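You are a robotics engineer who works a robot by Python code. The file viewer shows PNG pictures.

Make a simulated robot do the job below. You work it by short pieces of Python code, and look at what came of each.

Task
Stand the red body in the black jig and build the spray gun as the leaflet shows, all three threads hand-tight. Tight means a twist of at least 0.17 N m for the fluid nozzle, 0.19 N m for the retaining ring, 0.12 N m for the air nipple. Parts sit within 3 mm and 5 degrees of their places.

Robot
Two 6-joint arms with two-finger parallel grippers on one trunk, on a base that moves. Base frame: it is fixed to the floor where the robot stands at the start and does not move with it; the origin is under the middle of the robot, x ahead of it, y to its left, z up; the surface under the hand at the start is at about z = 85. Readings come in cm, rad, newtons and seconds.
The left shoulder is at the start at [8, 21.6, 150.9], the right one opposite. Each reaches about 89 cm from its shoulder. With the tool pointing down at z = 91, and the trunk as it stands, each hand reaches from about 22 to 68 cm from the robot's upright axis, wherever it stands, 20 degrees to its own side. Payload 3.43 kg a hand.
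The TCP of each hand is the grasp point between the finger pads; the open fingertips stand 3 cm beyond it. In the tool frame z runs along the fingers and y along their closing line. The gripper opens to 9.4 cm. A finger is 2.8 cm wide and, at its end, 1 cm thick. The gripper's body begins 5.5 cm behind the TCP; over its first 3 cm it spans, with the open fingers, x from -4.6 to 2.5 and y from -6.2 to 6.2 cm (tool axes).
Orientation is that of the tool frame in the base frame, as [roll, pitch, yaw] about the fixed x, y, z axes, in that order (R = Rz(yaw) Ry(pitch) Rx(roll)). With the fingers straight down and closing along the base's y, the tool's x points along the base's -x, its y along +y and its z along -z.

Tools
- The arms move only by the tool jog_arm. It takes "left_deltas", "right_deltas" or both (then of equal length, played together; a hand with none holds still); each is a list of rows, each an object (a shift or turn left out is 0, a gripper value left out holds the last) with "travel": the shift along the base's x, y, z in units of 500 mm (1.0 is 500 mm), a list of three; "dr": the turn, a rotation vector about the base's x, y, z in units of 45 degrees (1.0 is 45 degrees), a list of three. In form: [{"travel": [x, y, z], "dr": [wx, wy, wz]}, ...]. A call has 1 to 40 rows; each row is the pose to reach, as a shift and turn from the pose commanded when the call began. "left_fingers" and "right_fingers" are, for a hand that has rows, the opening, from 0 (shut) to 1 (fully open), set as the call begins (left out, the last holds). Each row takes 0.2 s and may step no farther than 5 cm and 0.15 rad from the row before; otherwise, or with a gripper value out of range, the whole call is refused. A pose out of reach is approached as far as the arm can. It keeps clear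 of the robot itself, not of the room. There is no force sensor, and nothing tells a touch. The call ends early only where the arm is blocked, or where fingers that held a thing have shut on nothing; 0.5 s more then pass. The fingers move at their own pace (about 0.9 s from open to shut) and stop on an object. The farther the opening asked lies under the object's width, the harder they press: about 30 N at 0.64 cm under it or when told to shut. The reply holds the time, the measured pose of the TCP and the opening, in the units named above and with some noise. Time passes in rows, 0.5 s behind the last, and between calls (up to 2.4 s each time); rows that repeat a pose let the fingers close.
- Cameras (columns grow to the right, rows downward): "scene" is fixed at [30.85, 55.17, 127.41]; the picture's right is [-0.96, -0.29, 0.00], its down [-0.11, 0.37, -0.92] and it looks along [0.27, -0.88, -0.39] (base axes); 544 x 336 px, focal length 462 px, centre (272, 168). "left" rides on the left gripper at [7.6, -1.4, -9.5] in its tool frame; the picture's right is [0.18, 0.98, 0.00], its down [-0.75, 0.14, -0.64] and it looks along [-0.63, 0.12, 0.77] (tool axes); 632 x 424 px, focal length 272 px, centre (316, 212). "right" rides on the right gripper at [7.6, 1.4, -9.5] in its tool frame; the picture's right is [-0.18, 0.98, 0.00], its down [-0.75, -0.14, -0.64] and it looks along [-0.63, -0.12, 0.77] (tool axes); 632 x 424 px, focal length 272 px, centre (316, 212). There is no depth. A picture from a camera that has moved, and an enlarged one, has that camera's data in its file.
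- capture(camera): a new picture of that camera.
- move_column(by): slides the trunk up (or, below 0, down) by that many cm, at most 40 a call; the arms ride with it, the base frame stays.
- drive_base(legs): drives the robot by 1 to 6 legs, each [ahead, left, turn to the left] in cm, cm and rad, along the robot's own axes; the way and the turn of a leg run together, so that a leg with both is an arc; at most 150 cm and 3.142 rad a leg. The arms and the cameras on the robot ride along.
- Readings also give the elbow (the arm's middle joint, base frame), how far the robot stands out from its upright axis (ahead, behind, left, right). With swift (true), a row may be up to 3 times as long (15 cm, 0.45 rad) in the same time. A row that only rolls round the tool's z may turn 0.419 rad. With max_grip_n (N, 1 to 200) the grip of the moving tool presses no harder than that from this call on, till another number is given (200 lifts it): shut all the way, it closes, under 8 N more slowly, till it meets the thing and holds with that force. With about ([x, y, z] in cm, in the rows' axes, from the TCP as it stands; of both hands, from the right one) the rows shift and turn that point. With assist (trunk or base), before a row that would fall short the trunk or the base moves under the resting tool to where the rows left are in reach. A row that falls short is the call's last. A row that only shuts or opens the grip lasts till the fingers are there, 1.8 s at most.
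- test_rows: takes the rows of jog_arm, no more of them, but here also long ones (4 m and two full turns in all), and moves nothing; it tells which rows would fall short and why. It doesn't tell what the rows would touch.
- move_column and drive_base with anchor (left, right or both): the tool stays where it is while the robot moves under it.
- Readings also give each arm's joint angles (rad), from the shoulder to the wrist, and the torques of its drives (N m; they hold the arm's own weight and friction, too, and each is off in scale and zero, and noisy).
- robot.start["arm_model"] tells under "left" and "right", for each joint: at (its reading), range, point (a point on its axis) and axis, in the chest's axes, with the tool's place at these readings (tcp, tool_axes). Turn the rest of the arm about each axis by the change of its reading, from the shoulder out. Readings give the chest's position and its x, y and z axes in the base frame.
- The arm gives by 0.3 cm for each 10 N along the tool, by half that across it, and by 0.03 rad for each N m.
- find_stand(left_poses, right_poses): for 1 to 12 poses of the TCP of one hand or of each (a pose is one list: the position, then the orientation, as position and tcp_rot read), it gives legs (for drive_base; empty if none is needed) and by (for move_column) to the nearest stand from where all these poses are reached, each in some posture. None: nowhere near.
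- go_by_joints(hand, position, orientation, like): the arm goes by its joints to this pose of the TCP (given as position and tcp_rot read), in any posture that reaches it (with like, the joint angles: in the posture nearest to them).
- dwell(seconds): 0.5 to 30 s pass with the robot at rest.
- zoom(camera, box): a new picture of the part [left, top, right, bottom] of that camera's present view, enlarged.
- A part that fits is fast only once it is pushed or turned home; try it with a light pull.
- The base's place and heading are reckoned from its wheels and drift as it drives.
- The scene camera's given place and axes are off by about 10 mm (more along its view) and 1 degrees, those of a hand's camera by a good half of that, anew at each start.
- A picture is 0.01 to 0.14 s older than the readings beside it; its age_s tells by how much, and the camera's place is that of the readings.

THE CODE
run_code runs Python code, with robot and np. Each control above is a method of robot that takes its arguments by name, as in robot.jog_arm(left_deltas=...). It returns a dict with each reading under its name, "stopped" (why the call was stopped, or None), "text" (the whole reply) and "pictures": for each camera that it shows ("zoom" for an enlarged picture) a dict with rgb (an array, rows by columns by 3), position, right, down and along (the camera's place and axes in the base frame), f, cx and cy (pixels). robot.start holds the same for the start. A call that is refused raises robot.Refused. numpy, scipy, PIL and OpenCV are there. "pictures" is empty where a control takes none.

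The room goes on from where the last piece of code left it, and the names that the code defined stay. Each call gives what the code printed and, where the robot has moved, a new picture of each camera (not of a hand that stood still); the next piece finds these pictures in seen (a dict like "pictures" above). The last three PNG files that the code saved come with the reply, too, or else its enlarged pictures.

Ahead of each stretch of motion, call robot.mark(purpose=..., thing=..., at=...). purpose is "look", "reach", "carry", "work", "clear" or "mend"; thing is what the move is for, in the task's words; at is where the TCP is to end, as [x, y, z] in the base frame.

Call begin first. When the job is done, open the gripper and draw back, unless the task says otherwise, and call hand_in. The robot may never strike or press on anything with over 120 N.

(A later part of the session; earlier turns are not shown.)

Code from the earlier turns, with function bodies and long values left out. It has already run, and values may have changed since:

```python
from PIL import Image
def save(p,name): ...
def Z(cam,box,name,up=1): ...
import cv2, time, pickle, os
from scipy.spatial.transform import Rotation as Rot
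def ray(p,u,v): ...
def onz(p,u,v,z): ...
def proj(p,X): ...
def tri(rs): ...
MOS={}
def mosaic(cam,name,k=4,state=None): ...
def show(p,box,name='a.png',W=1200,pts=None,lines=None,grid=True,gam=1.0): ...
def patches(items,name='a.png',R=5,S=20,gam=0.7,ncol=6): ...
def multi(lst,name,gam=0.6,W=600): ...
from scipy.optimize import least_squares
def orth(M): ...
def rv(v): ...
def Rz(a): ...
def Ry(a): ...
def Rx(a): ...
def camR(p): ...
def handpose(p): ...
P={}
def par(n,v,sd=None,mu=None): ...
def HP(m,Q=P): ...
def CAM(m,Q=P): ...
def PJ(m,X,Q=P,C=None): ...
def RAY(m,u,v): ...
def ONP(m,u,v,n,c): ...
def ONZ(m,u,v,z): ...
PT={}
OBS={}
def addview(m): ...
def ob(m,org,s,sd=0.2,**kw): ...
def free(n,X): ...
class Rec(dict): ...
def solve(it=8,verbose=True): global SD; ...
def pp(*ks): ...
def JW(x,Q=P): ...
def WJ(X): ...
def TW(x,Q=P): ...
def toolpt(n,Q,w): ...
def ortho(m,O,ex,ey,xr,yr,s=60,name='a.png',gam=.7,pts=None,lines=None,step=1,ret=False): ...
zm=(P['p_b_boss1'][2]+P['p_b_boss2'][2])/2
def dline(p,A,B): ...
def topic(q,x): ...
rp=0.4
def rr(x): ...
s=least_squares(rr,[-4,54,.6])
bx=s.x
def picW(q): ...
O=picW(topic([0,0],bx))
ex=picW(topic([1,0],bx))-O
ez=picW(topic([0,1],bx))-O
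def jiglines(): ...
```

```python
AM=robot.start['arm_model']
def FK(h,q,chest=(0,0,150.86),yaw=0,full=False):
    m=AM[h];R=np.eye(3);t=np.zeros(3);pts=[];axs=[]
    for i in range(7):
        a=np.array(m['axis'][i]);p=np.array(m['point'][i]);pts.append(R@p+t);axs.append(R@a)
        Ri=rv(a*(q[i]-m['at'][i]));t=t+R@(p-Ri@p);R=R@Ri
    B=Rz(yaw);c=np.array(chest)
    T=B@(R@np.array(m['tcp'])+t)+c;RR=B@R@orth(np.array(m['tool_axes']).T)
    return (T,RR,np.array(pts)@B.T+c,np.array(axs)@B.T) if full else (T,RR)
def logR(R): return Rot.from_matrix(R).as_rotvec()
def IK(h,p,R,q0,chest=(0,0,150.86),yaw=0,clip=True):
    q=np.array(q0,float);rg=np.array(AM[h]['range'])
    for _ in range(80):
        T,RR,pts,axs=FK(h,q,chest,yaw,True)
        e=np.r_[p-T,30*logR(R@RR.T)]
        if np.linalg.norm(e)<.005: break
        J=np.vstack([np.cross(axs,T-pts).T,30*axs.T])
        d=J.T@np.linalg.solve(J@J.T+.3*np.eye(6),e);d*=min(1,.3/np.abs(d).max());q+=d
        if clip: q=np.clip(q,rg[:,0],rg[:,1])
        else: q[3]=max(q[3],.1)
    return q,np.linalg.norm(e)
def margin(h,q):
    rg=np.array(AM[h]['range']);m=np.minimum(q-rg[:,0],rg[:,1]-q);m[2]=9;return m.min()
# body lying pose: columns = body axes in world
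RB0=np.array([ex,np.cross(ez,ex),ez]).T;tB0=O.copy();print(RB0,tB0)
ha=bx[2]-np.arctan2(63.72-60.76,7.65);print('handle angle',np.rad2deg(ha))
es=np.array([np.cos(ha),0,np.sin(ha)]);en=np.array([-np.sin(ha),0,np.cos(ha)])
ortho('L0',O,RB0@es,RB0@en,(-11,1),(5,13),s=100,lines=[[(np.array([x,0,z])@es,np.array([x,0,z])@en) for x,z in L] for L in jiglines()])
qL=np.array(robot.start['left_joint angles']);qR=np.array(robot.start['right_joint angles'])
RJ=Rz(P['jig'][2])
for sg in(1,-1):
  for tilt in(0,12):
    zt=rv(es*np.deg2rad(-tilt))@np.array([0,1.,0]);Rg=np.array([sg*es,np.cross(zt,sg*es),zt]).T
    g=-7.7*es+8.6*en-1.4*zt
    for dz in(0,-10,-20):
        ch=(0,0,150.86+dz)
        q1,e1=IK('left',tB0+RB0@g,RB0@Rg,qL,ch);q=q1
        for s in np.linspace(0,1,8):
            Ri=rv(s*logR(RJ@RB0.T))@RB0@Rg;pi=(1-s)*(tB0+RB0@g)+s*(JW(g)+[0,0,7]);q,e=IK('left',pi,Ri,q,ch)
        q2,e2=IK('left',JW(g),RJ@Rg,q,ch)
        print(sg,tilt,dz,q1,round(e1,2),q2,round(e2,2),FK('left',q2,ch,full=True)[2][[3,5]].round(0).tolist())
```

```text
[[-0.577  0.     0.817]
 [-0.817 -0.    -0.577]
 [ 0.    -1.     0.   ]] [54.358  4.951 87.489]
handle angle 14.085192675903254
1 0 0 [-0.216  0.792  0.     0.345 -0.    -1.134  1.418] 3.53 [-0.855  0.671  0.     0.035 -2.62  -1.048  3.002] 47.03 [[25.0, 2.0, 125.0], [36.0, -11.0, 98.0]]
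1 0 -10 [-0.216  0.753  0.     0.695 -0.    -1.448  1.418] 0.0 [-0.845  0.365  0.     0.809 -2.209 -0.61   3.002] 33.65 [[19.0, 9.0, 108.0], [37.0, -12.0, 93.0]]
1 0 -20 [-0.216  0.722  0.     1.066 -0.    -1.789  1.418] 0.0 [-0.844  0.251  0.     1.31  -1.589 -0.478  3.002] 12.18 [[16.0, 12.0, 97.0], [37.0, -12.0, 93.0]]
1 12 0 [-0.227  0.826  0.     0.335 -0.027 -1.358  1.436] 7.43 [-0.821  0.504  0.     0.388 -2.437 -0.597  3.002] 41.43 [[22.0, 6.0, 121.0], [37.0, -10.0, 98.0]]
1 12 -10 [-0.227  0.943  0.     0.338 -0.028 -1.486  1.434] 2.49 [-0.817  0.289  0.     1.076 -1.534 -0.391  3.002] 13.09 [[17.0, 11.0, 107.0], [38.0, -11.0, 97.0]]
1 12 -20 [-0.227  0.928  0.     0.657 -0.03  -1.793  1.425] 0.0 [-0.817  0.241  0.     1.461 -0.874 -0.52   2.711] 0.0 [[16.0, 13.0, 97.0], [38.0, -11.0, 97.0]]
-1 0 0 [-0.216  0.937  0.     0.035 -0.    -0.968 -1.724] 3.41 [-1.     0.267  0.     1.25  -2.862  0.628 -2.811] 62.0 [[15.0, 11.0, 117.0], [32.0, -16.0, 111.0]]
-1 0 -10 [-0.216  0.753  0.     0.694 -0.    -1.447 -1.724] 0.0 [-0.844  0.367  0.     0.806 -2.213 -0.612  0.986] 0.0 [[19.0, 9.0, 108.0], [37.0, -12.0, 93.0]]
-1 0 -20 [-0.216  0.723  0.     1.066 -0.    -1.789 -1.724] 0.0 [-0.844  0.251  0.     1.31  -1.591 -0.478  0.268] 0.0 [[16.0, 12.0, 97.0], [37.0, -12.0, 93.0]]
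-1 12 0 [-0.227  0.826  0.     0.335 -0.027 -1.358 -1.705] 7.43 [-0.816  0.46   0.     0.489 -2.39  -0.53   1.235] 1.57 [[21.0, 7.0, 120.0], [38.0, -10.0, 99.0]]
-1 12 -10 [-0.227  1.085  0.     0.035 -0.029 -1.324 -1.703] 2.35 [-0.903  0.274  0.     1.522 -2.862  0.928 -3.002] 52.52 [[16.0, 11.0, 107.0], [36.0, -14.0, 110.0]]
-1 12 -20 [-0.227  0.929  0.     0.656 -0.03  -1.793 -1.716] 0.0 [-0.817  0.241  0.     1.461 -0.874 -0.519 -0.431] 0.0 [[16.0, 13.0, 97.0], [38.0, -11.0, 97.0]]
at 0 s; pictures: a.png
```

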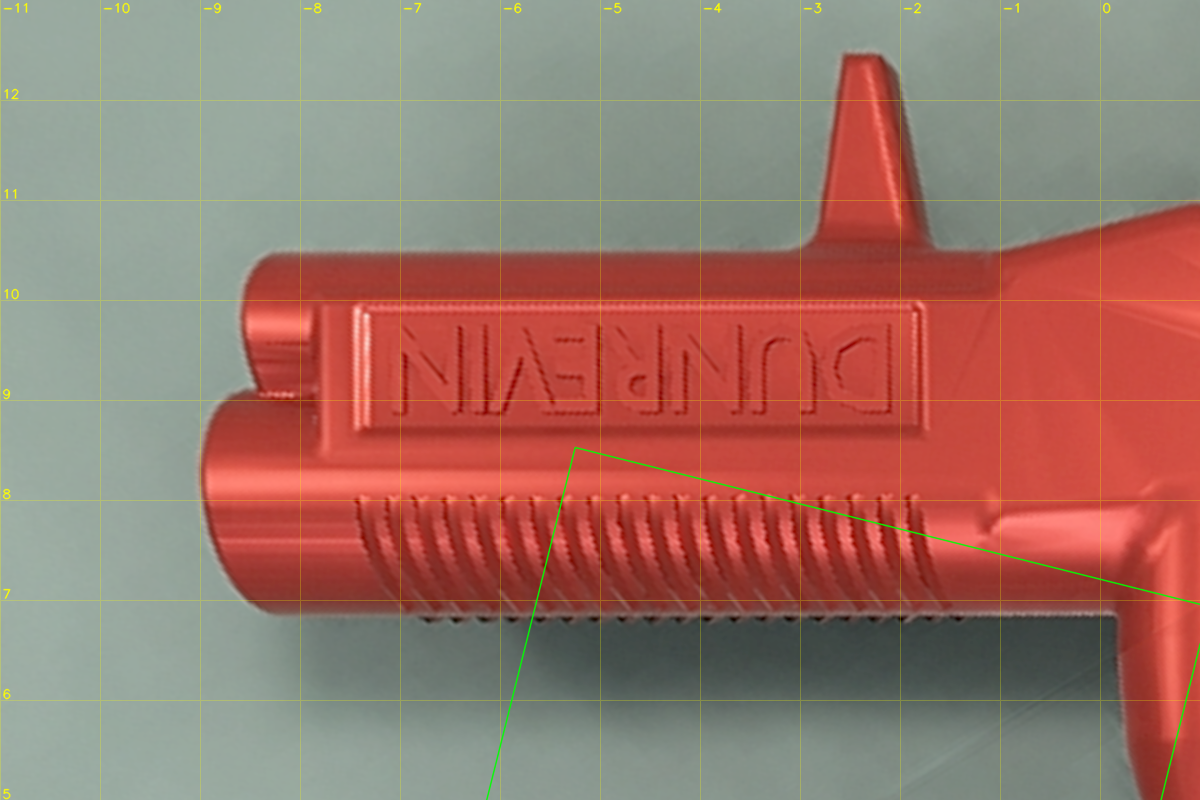

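```python
LOG=[]
def RPY(r): return Rot.from_euler('xyz',r).as_matrix()
def meas(h):
    p=robot.capture(camera=h)['pictures'][h];p['cam']=h;return handpose(p)
def rep(r,hs=('left','right')):
    global LAST;LAST=r;LOG.append({k:v for k,v in r.items() if k!='pictures'})
    print('t',r.get('clock'),'stopped:',r['stopped'],'chest',r.get('chest position'))
    for h in hs: print(' ',h,r[h+'_position'],r[h+'_tcp_rot'],'w',r[h+'_grip_width'],'q',r[h+'_joint angles'],'tq',r[h+'_joint torques'])
    ex_=[l for l in r['text'].split('\n') if l.split(':')[0] not in robot.start and l.strip()]
    if ex_: print('  TEXT',ex_)
CMD={}
def sync(h): CMD[h]=meas(h)
def torows(h,poses):
    p0,R0=CMD[h]
    return [dict(travel=[float(x) for x in (p-p0)/50],dr=[float(x) for x in logR(R@R0.T)/(np.pi/4)]) for p,R in poses]
def dense(wps,n=60):
    out=[wps[0]]
    for (a,A),(b,B) in zip(wps[:-1],wps[1:]):
        w=logR(B@A.T)
        out+=[(a+(np.array(b)-a)*s,rv(w*s)@A) for s in np.linspace(0,1,n+1)[1:]]
    return out
def timed(D,v=15,w=.55,smooth=0.0):
    # resample dense poses into rows with eased ends (v cm/s, w rad/s); smooth = corner blending time in s
    ps=np.array([d[0] for d in D],float);qs=Rot.from_matrix(np.array([d[1] for d in D])).as_quat()
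    for i in range(1,len(qs)):
        if qs[i]@qs[i-1]<0: qs[i]*=-1
    ang=2*np.arccos(np.clip((qs[1:]*qs[:-1]).sum(1),-1,1))
    dt=np.maximum(np.linalg.norm(np.diff(ps,axis=0),axis=1)/v,ang/w)+1e-9;T=np.r_[0,np.cumsum(dt)]
    tt=np.linspace(0,T[-1],800);X=np.stack([np.interp(tt,T,c) for c in np.c_[ps,qs].T],1)
    if smooth>0:
        k=min(int(smooth/2/(tt[1])),390)
        if k>0:
            Xp=np.vstack([2*X[0]-X[k:0:-1],X,2*X[-1]-X[-2:-k-2:-1]]);X=np.stack([np.convolve(c,np.ones(2*k+1)/(2*k+1),'valid') for c in Xp.T],1)
    ta=min(.5,T[-1]);tot=T[-1]+ta;n=max(1,int(np.ceil(tot/.2-1e-6)));out=[]
    for t in np.linspace(0,tot,n+1)[1:]:
        s=t*t/2/ta if t<ta else (T[-1]-(tot-t)**2/2/ta if t>tot-ta else t-ta/2)
        x=np.array([np.interp(s,tt,c) for c in X.T]);out.append((x[:3],Rot.from_quat(x[3:]).as_matrix()))
    return out
def play(h,poses,fingers=None,quiet=False,**kw):
    for i in range(0,len(poses),40):
        ch=poses[i:i+40];a={h+'_deltas':torows(h,ch)}
        if fingers is not None and i==0: a[h+'_fingers']=float(np.clip(fingers/9.4,0,1))
        r=robot.jog_arm(**a,**kw);CMD[h]=(np.array(ch[-1][0]),ch[-1][1]);rep(r,(h,))
        if r['stopped']: sync(h);break
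    return r
def plan(h,wps,v=15,w=.55,smooth=.8): return timed(dense([CMD[h]]+[(np.array(p,float),R) for p,R in wps]),v,w,smooth if len(wps)>1 else 0)
def go(h,wps,v=15,w=.55,smooth=.8,**kw): return play(h,plan(h,wps,v,w,smooth),**kw)
def grip(h,wd,**kw): return play(h,[CMD[h]],fingers=wd,**kw)
def chestnow(): return np.array(LAST['chest position']),np.arctan2(LAST['chest axes'][0][1],LAST['chest axes'][0][0])
def check(h,poses,q0=None,chest=None,yaw=None,verbose=True):
    c,y=chestnow();c=c if chest is None else chest;y=y if yaw is None else yaw
    q=np.array(LAST[h+'_joint angles'] if q0 is None else q0);Qs=[];E=[]
    for p,R in poses: q,e=IK(h,p,R,q,c,y);Qs.append(q);E.append(e)
    Qs=np.array(Qs)
    if verbose: print('rows',len(poses),'max err',round(max(E),2),'min margin',round(min(margin(h,q) for q in Qs),2),'max step',np.abs(np.diff(Qs,axis=0)).max().round(2) if len(Qs)>1 else 0,'end',q)
    return Qs,np.array(E)
def mark(purpose,thing,at): robot.mark(purpose=purpose,thing=thing,at=[float(x) for x in at])
zt_=np.array([0,1.,0]);Rg=np.array([-es,np.cross(zt_,-es),zt_]).T;gB=-7.62*es+8.68*en-2.06*zt_
pG=tB0+RB0@gB;RG=RB0@Rg;print(pG,RG)
mark('reach','red body',pG)
r=robot.move_column(by=-12,anchor='right');rep(r)
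sync('left');sync('right');print(CMD, MOS['L0']['hp'],MOS['R0']['hp'])
mosaic('left','L1');mosaic('scene','S1');MOS['L1']['w']=9.4;MOS['S1']['with']={'L':'L1'}
Z('scene',[160,35,260,100],'a.png',2)
```

```text
[65.203  8.926 89.549] [[ 0.361  0.933  0.   ]
 [ 0.933 -0.361  0.   ]
 [ 0.     0.    -1.   ]]
t 2.0 stopped: None chest [0.06, 0.07, 141.09]
  left [56.81, -3.0, 103.5] [3.141, 0.0, -3.142] w 9.38 q [-0.466, 0.627, 0.0, 1.384, 0.0, -2.009, 0.466] tq [1.04, 19.62, -0.29, 5.31, 0.04, 0.01, 0.03]
  right [24.17, -70.44, 100.04] [3.141, -0.001, 3.141] w 9.41 q [1.25, 0.506, 0.0, 1.478, 0.0, -1.984, -1.25] tq [0.21, 18.99, -0.76, 1.6, -0.06, 0.2, -0.07]
  TEXT ['right hand out of reach, approached as far as the arm can: row 1']
{'left': (array([ 56.645,  -2.896, 103.563]), array([[-1.   ,  0.001,  0.   ],
       [ 0.001,  1.   , -0.   ],
       [-0.   , -0.   , -1.   ]])), 'right': (array([ 24.09 , -70.181,  99.931]), array([[-1.   ,  0.001,  0.   ],
       [ 0.001,  1.   , -0.   ],
       [-0.   , -0.   , -1.   ]]))} (array([ 56.753,  -2.896, 113.322]), array([[-1.,  0.,  0.],
       [ 0.,  1., -0.],
       [-0., -0., -1.]])) (array([ 24.138, -70.264,  99.837]), array([[-1.   , -0.   , -0.   ],
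       [-0.   ,  1.   ,  0.001],
       [ 0.   ,  0.001, -1.   ]]))
at 2 s; pictures: scene, left, a.png
```

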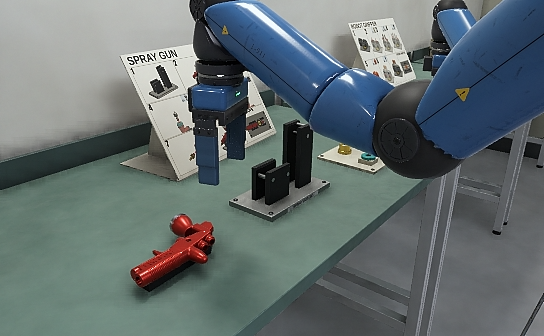

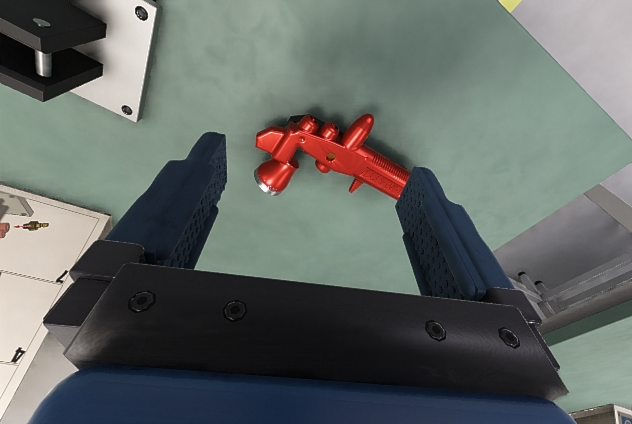

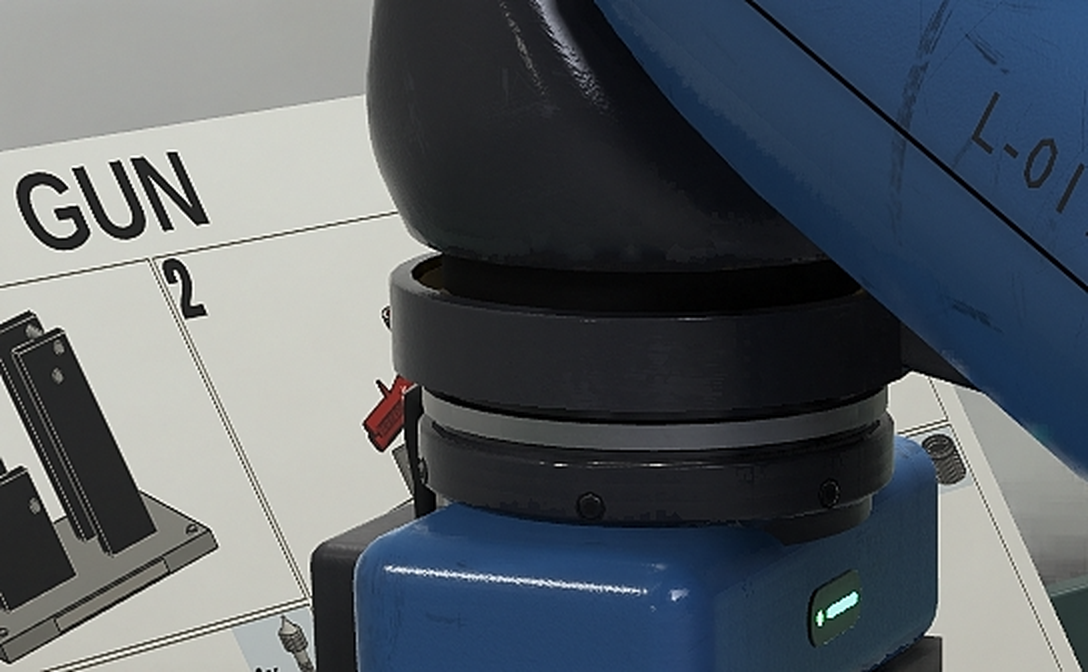

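```python
print(MOS['L1']['sd'],MOS['L1']['position'],FK('left',LAST['left_joint angles'],(0,0,141.09))[0])
def WB0(X): x=(X-tB0)@RB0; return np.array([x@es,x@en,x[1]])
print('block edge',WB0(ONZ('L0',300.5,115.1,86.36)),WB0(ONZ('L0',316.5,122.2,86.36)))
ps=plan('left',[(pG+[-1,-1,9],rv([0,0,.3])@RG),(pG+[0,0,5],RG)],w=.65)
check('left',ps+[(pG,RG)])
print(robot.test_rows(left_deltas=torows('left',ps+[(pG,RG)]))['text'])
r=play('left',ps,fingers=6.0)
print(meas('left'),CMD['left'])
mosaic('left','L2');mosaic('scene','S2');MOS['L2']['w']=r['left_grip_width'];MOS['S2']['with']={'L':'L2'}
show('L2',[100,0,560,300],'b.png',W=1380)
Z('scene',[160,35,280,120],'a.png',2)
```

```text
[0. 0. 0.] [ 49.06  -4.32 113.08] [ 56.766  -2.951 103.629]
block edge [ 5.317 11.479  1.129] [ 2.971 11.19   1.129]
rows 19 max err 0.08 min margin 0.0 max step 0.22 end [-0.219  0.749  0.     0.716 -0.    -1.465 -1.721]
every row is in reach
t 6.0 stopped: None chest [0.06, 0.08, 141.1]
  left [65.33, 8.94, 94.59] [-3.136, -0.001, 1.204] w 6.0 q [-0.218, 0.726, 0.0, 0.92, -0.002, -1.649, -1.721] tq [0.75, 21.82, -0.14, 5.99, 0.01, 0.0, 0.12]
  TEXT ["left joints allow a turn about the tool's z of: [1.222, -4.712]"]
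(array([65.378,  8.76 , 94.59 ]), array([[ 0.359,  0.933, -0.004],
       [ 0.933, -0.359,  0.001],
       [-0.001, -0.004, -1.   ]])) (array([65.203,  8.926, 94.549]), array([[ 0.361,  0.933,  0.   ],
       [ 0.933, -0.361,  0.   ],
       [ 0.   ,  0.   , -1.   ]]))
b.png origin (100, 0) scale 3.0
at 6 s; pictures: scene, left, b.png, a.png
```

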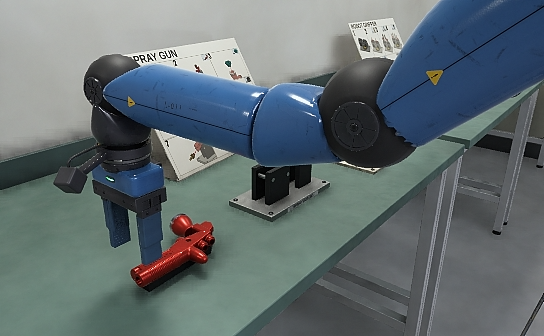

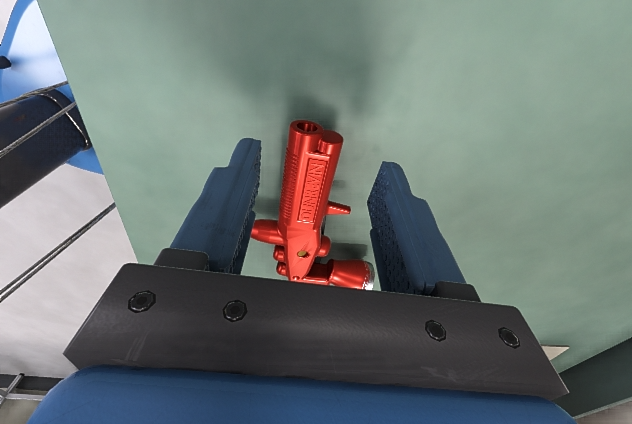

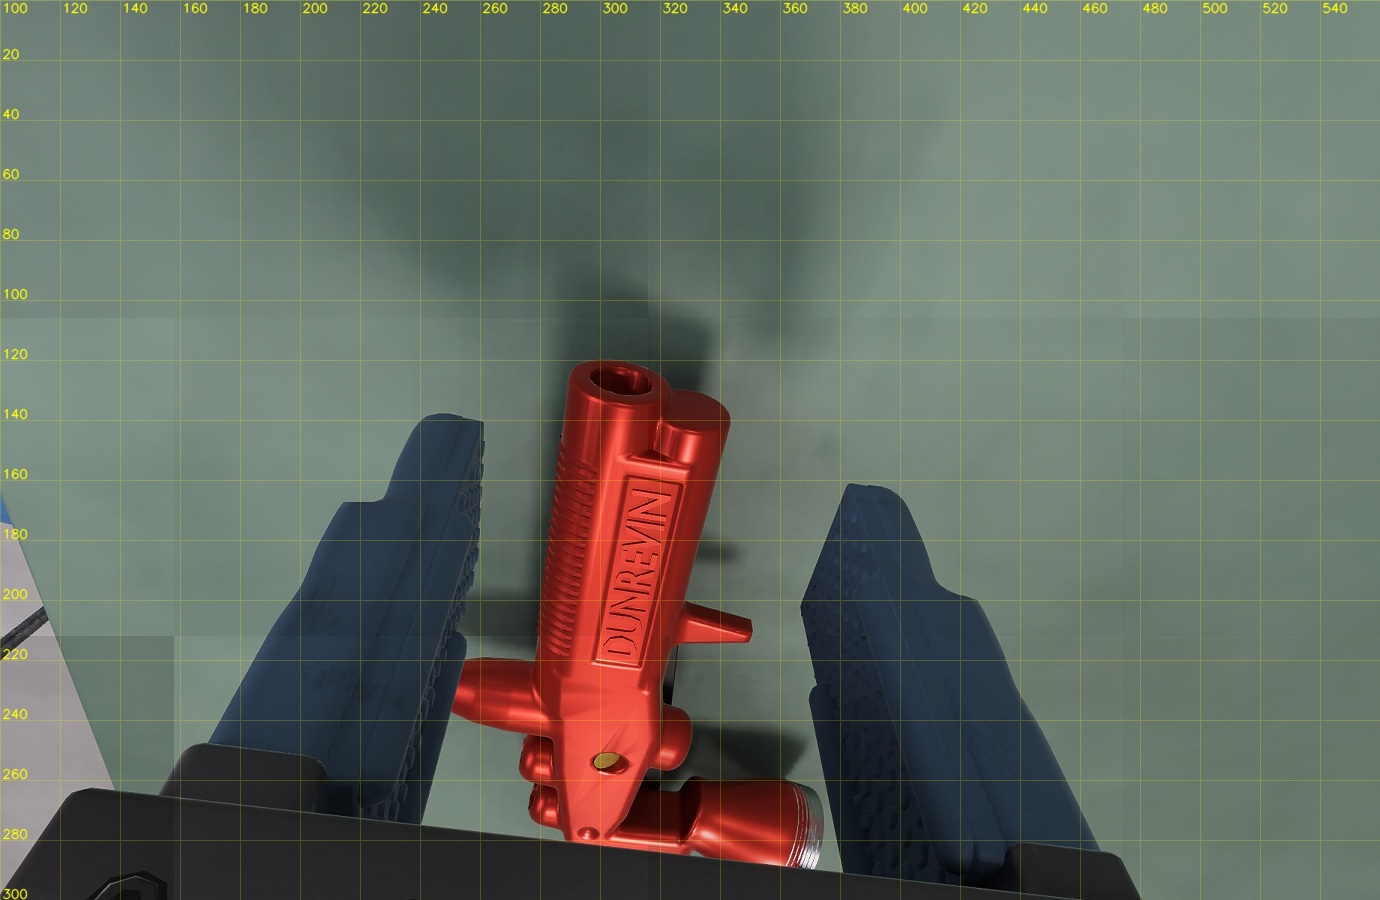

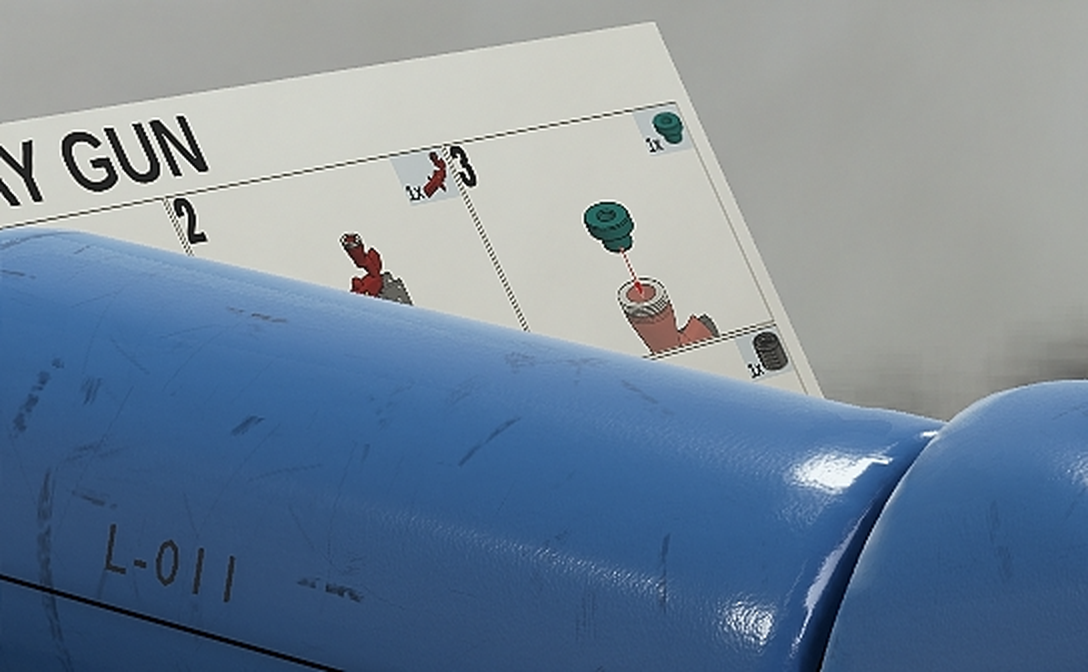

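```python
def sethp(m,rd):
    h=MOS[m]['cam'];t,R=handpose(MOS[m]);MOS[m]['hp']=((t+np.array(rd[h+'_position']))/2,orth(R+RPY(rd[h+'_tcp_rot'])));MOS[m]['rd']={k:v for k,v in rd.items() if k!='pictures'}
    par('h_'+m,np.zeros(6),[.055]*3+[.0008]*3)
sethp('L0',robot.start);sethp('R0',robot.start);sethp('L1',LOG[0]);sethp('L2',LOG[1])
p=dict(seen['left']);p['cam']='left';print(handpose(p)[0]);p=dict(LAST['pictures'].get('left',seen['left']));p['cam']='left';print(handpose(p)[0],LAST['pictures'].keys())
show('L2',[245,112,385,292],'a.png',gam=.7)
show('L1',[250,108,415,205],'b.png',W=1485,gam=.7)
show('L1',[0,0,170,130],'c.png',W=1190,gam=.6)
```

```text
[65.378  8.76  94.59 ]
[65.378  8.76  94.59 ] dict_keys([])
a.png origin (245, 112) scale 5.556
b.png origin (250, 108) scale 9.0
c.png origin (0, 0) scale 7.0
at 6 s; pictures: a.png, b.png, c.png
```

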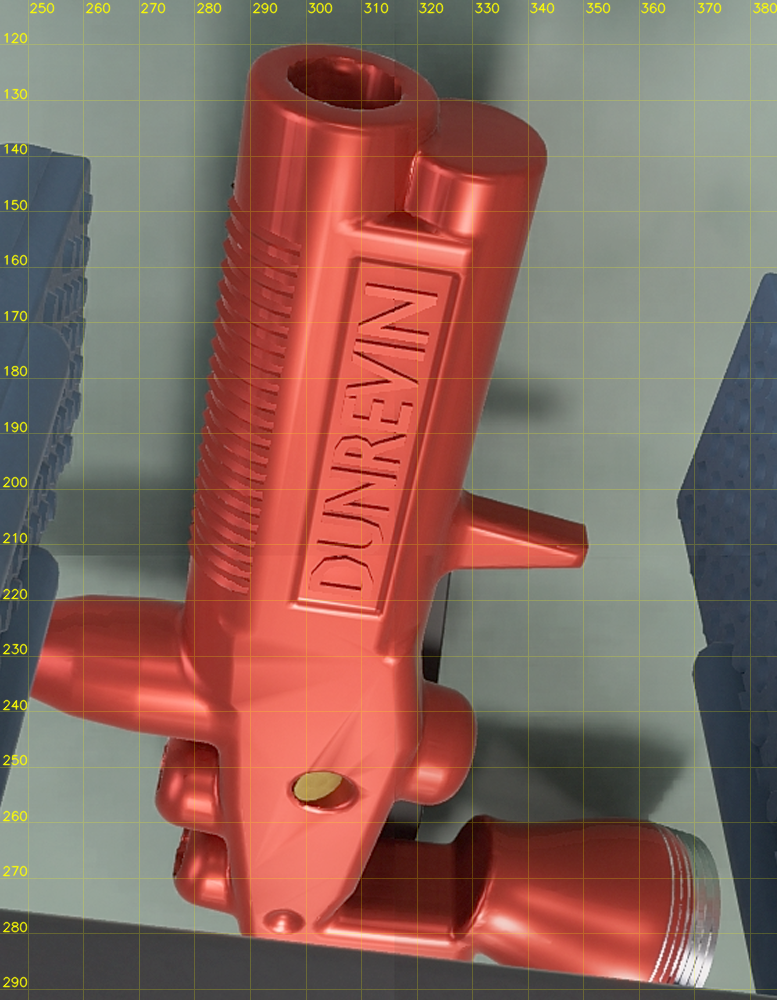

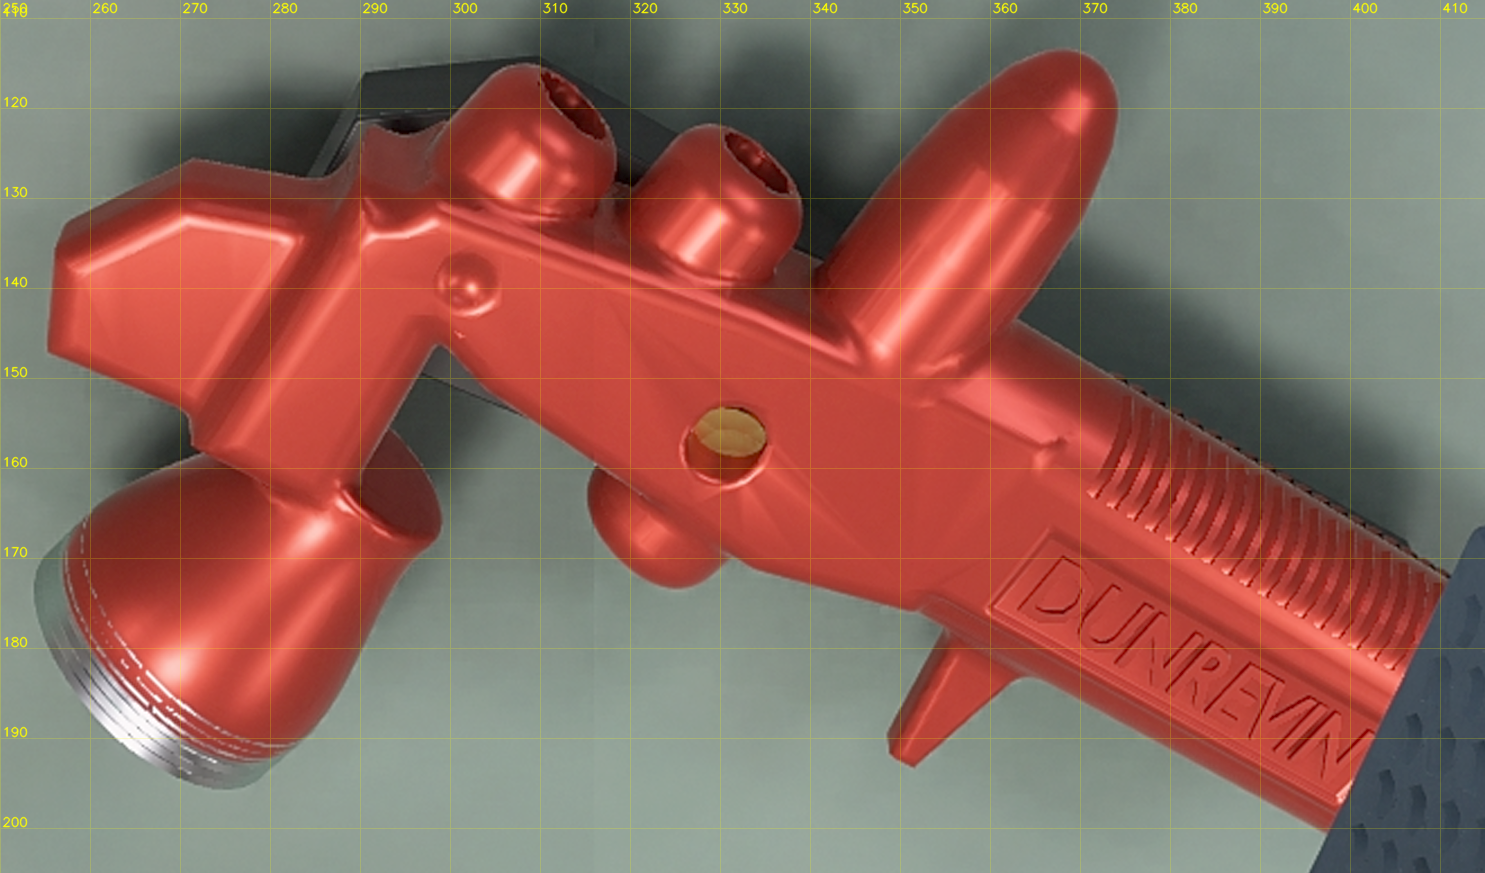

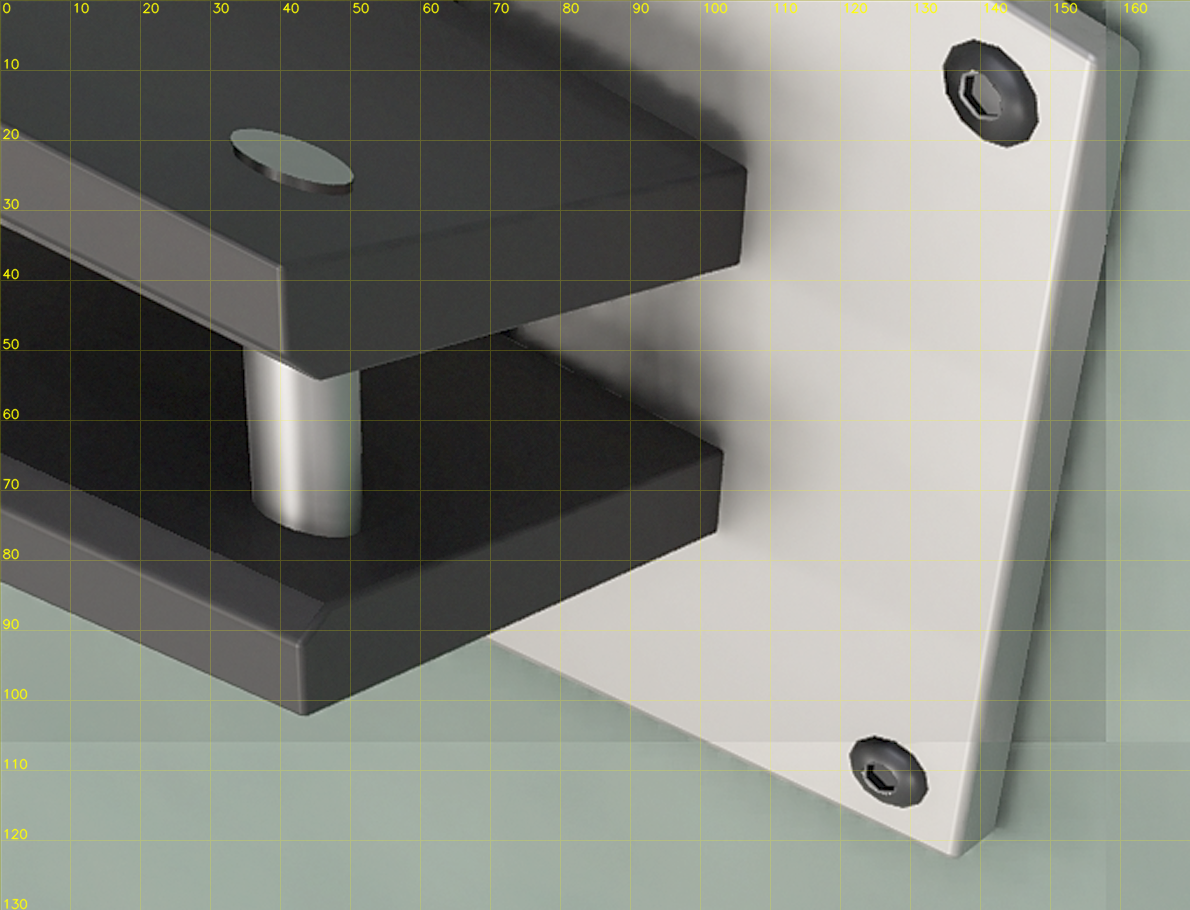

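```python
ob('L1',(0,0),7,jsmp=(888,772),jsmm=(991,93),jptmp=(955,859),jptmm=(1094,55),jpbmm=(1140,48),lf0to=(304,717),lf0ti=(301,643),lf0ch=(328,604),lf0bo=(717,531),lf0bi=(723,451),
 ln0to=(281,266),ln0ti=(286,365),ln0ch=(320,380),ln0bo=(747,168),ln0bi=(740,263),pin1n=(292,157))
ob('L1',(250,108),9,sd=.3,b_hole=(725,448),b_dimple=(467,284),b_boss1=(572,104),b_boss2=(757,163),b_D1=(1064,556),b_D2=(1022,606),b_N1=(1339,782))
ob('L2',(245,112),5.556,sd=.3,b_hole=(322,791),b_dimple=(283,921),b_D1=(308,593),b_D2=(364,597),b_N1=(438,289),b_N2=(367,281),b_inlet=(344,82),b_tip=(584,546))
ob('S0',(125,207),11.364,sd=.3,b_inlet=(157,835),b_tip=(321,508))
ob('L2',(100,0),3,sd=.4,Ltpm=(483,421),Ltpp=(849,483),Ltmp=(800,605))
OBS.pop(('S0','Ltpm'));OBS.pop(('R0','Rtmp'))
solve();pp('c_scene','c_left','c_right','zt','jig','jl','jt','gt','gs','h_L0','h_L1','h_L2',*[k for k in P if k.startswith('p_b')])
def pred(m,names): return [(n,m,*PJ(m,PT[n](P,m))) for n in names]
patches(pred('S1',['Lg1','Lg2','Lg3','Lg4','Ltmm','Ltpm'])+pred('S2',['Lg1','Lg2','Lg3','Lg4','Ltmp','Ltpp']),'a.png')
t,R=HP('L2');print(t,'inlet in tool',(P['p_b_inlet']-t)@R, WB0(P['p_b_inlet']))
zm=(P['p_b_boss1'][2]+P['p_b_boss2'][2]+P['p_b_inlet'][2])/3;print(zm)
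ortho('L2',[t[0],t[1],zm],-R[:,0],R[:,1],(-4,8),(-4,4),s=100,name='b.png')
```

```text
rms 0.6696362283907886 n 156
  big ('R0', 'jptpm') [0.019 0.514]
  big ('L1', 'ln0ti') [ 0.003 -0.65 ]
c_scene [-0.855  0.533 -1.214  0.008  0.002 -0.014] +- [0.094 0.111 0.238 0.001 0.001 0.001]
c_left [ 0.022 -0.278  0.072 -0.013 -0.01   0.   ] +- [0.012 0.036 0.065 0.001 0.001 0.001]
c_right [-0.357  0.131 -1.24   0.011 -0.01  -0.001] +- [0.012 0.037 0.071 0.001 0.001 0.001]
zt [85.06] +- [0.073]
jig [ 54.395 -28.309  -1.935] +- [0.039 0.045 0.001]
jl [-7.178 -0.622  1.164  2.275  6.975] +- [0.019 0.025 0.006 0.007 0.016]
jt [ 3.056  7.552  1.176  2.272 13.452] +- [0.034 0.028 0.015 0.014 0.027]
gt [1.376 0.085 3.001] +- [0.006 0.015 0.05 ]
gs [ 2.477  2.161  3.939 -6.427] +- [0.026 0.013 0.022 0.06 ]
h_L0 [-0.018 -0.024 -0.014  0.     0.    -0.   ] +- [0.034 0.037 0.039 0.001 0.001 0.001]
h_L1 [ 0.052  0.008 -0.004  0.    -0.    -0.   ] +- [0.033 0.036 0.035 0.001 0.001 0.001]
h_L2 [-0.049  0.019 -0.01   0.     0.     0.   ] +- [0.039 0.045 0.046 0.001 0.001 0.001]
p_b_hole [62.185 -0.688 88.613] +- [0.04  0.041 0.076]
p_b_dimple [60.8   -3.801 88.609] +- [0.039 0.04  0.077]
p_b_boss1 [59.13  -2.971 87.481] +- [0.044 0.041 0.09 ]
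p_b_boss2 [59.409 -0.91  87.46 ] +- [0.044 0.041 0.088]
p_b_D1 [62.876  3.391 88.659] +- [0.039 0.042 0.075]
p_b_D2 [63.597  3.129 88.598] +- [0.039 0.043 0.076]
p_b_N1 [65.391  7.669 88.597] +- [0.04  0.044 0.078]
p_b_N2 [64.616  7.91  88.575] +- [0.04  0.047 0.082]
p_b_inlet [64.719  9.865 87.543] +- [0.041 0.053 0.096]
p_b_tip [66.635  2.626 87.56 ] +- [0.043 0.084 0.107]
[65.305  8.869 94.58 ] inlet in tool [ 0.72  -0.868  7.042] [-8.322  7.89  -0.053]
87.49436781787655
at 6 s; pictures: a.png, b.png
```

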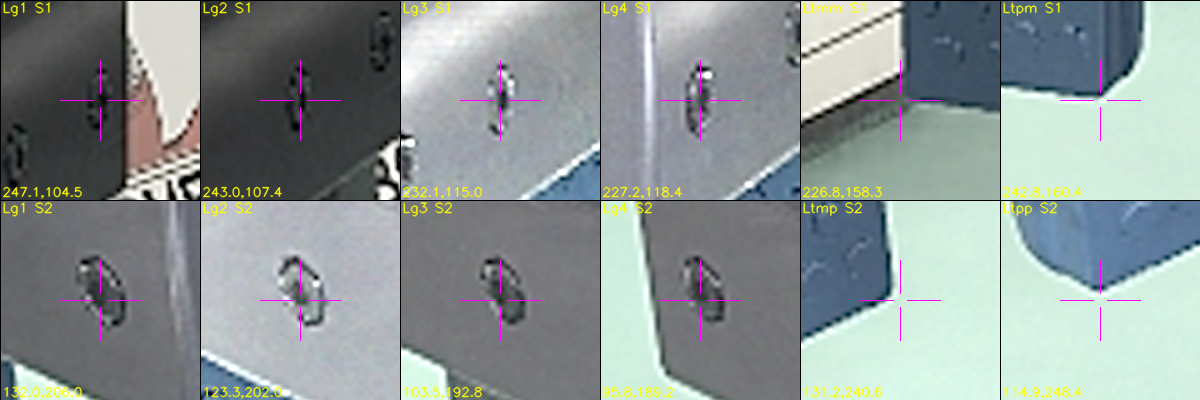

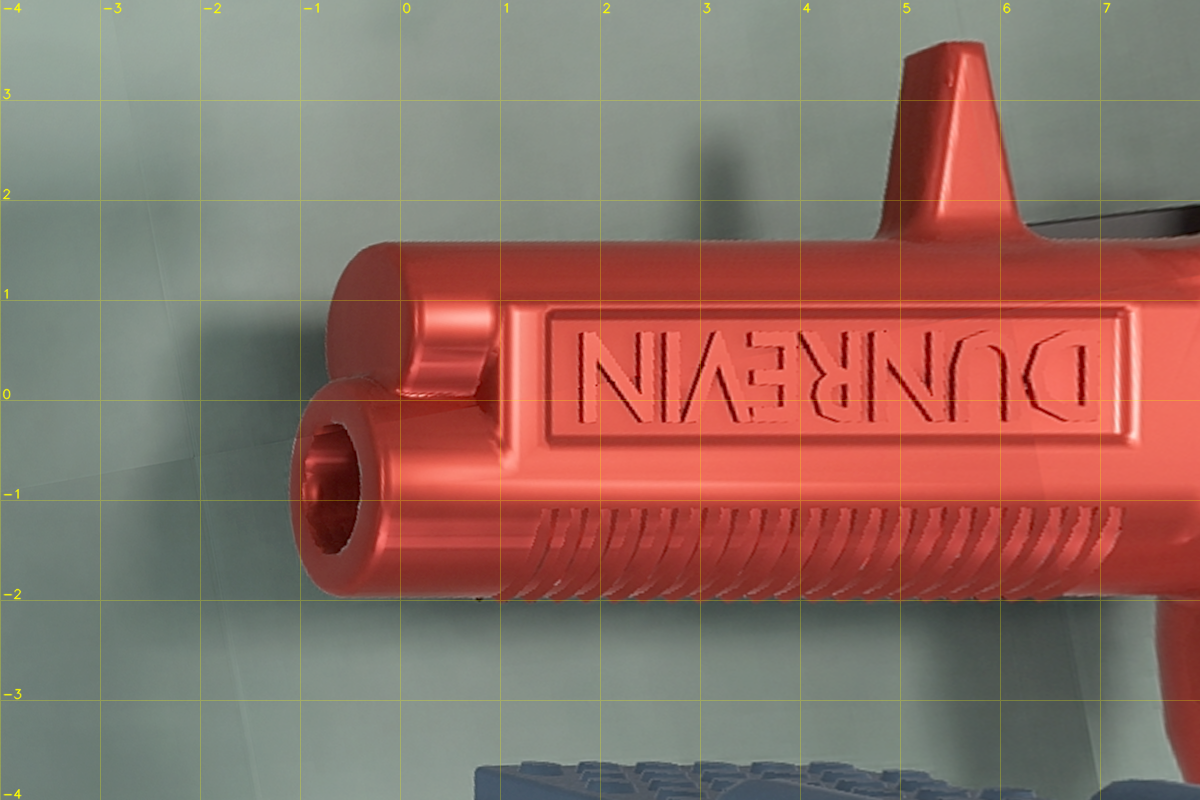

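```python
for m in('S1','S2'):
    for n in('Lg1','Lg2','Lg3','Lg4'): OBS[(m,n)]=(PJ(m,PT[n](P,m))+([.05,0] if m=='S1' else [-.05,0]),.2)
p0,R0_=CMD['left'];pg=p0-0.17*R[:,1]-0.05*R[:,0]+[0,0,-4.97]
mark('reach','red body',pg)
go('left',[(pg,RG)],v=8)
r=grip('left',0)
mosaic('left','L3');sethp('L3',r)
mark('carry','red body',pg+[0,0,2.5])
r=go('left',[(pg+[0,0,2.5],RG)],v=5)
mosaic('left','L4');sethp('L4',r)
multi([('L3',[220,110,420,300]),('L4',[220,110,420,300])],'a.png',gam=.7,W=700)
Z('scene',[100,190,240,300],'b.png',2)
```

```text
t 7.6 stopped: None chest [0.06, 0.09, 141.1]
  left [65.05, 8.96, 89.39] [-3.138, -0.001, 1.205] w 6.0 q [-0.22, 0.744, 0.0, 0.726, -0.002, -1.473, -1.717] tq [0.55, 22.09, -0.26, 5.61, 0.0, 0.02, 0.11]
  TEXT ["left joints allow a turn about the tool's z of: [1.222, -4.712]"]
t 9.4 stopped: None chest [0.09, 0.08, 141.1]
  left [65.08, 8.97, 89.38] [-3.14, 0.007, 1.205] w 3.53 q [-0.216, 0.742, 0.0, 0.728, 0.003, -1.471, -1.721] tq [0.86, 22.79, -0.2, 6.21, -0.04, -0.02, 0.08]
  TEXT ["left joints allow a turn about the tool's z of: [1.222, -4.712]"]
t 10.8 stopped: None chest [0.12, -0.03, 141.1]
  left [65.12, 8.98, 92.16] [-3.14, -0.006, 1.202] w 3.53 q [-0.22, 0.721, 0.0, 0.85, -0.005, -1.573, -1.719] tq [1.24, 23.98, -0.27, 6.57, 0.41, -0.07, 0.02]
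  TEXT ["left joints allow a turn about the tool's z of: [1.222, -4.712]"]
t.png origin (220, 110) scale 3.5
t.png origin (220, 110) scale 3.5
at 11 s; pictures: scene, left, a.png, b.png
```

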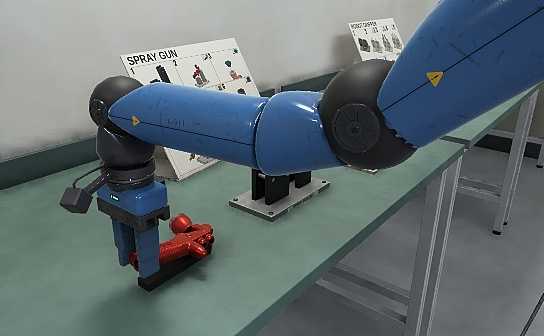

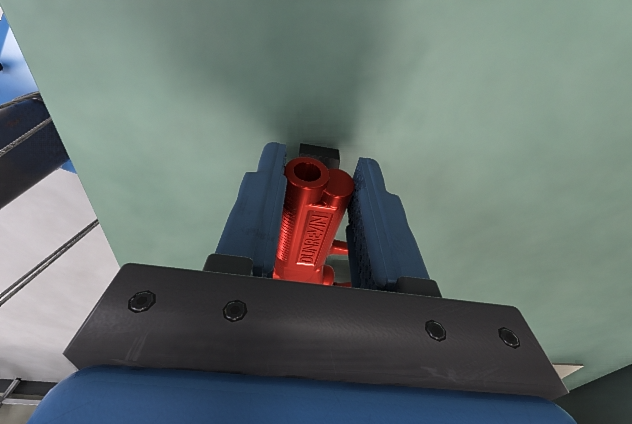

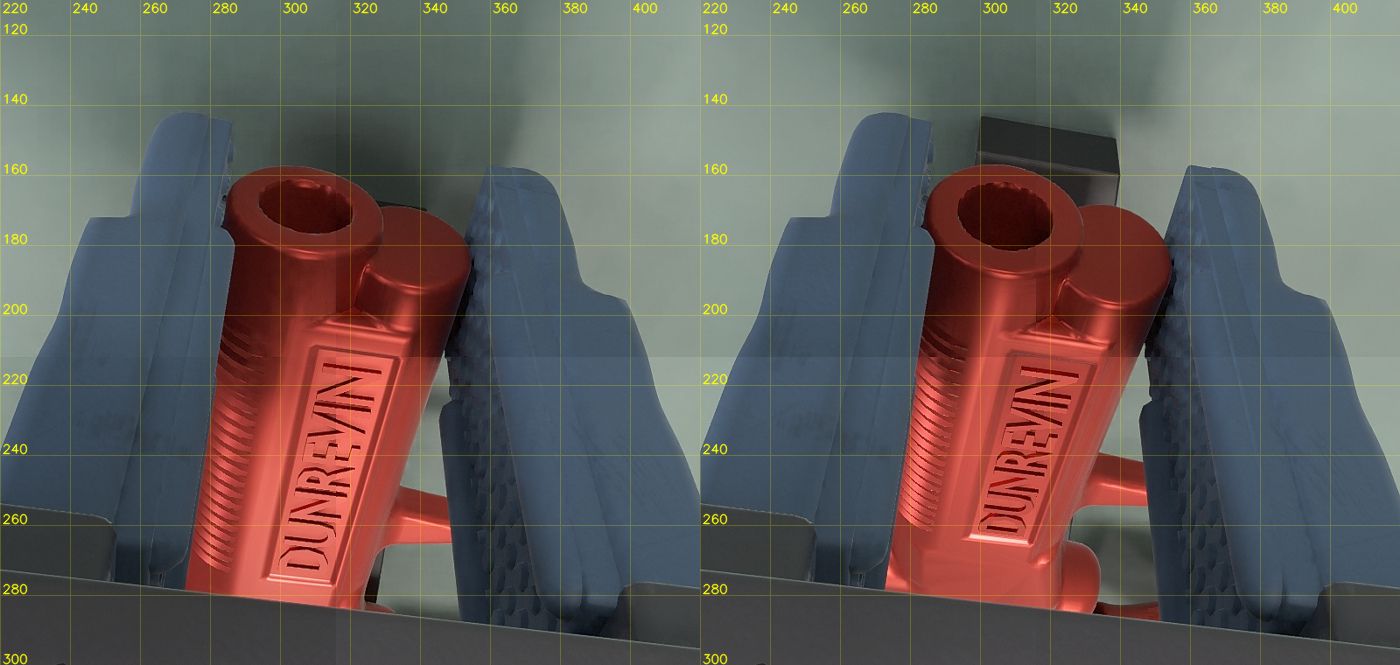

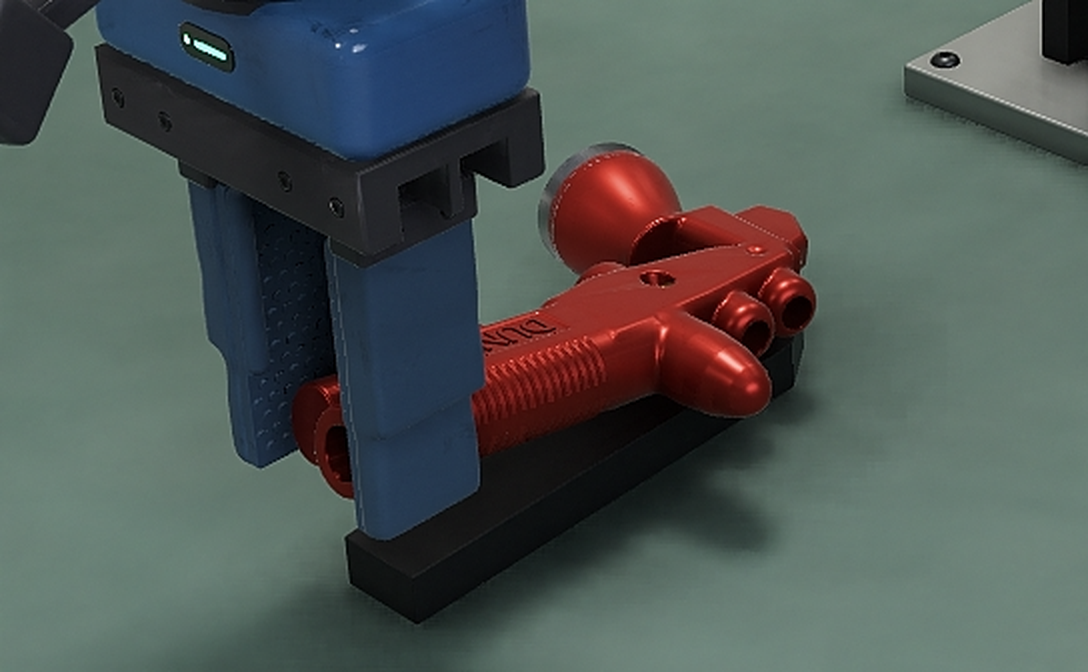

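```python
mosaic('scene','S4');MOS['S4']['with']={'L':'L4'};MOS['L4']['w']=3.53;MOS['L3']['w']=3.53
show('S4',[125,200,220,295],'a.png',gam=.5)
multi([('L3',[275,150,365,290]),('L4',[275,150,365,290])],'b.png',gam=.7,W=630)
```

```text
a.png origin (125, 200) scale 10.526
t.png origin (275, 150) scale 7.0
t.png origin (275, 150) scale 7.0
at 11 s; pictures: a.png, b.png
```

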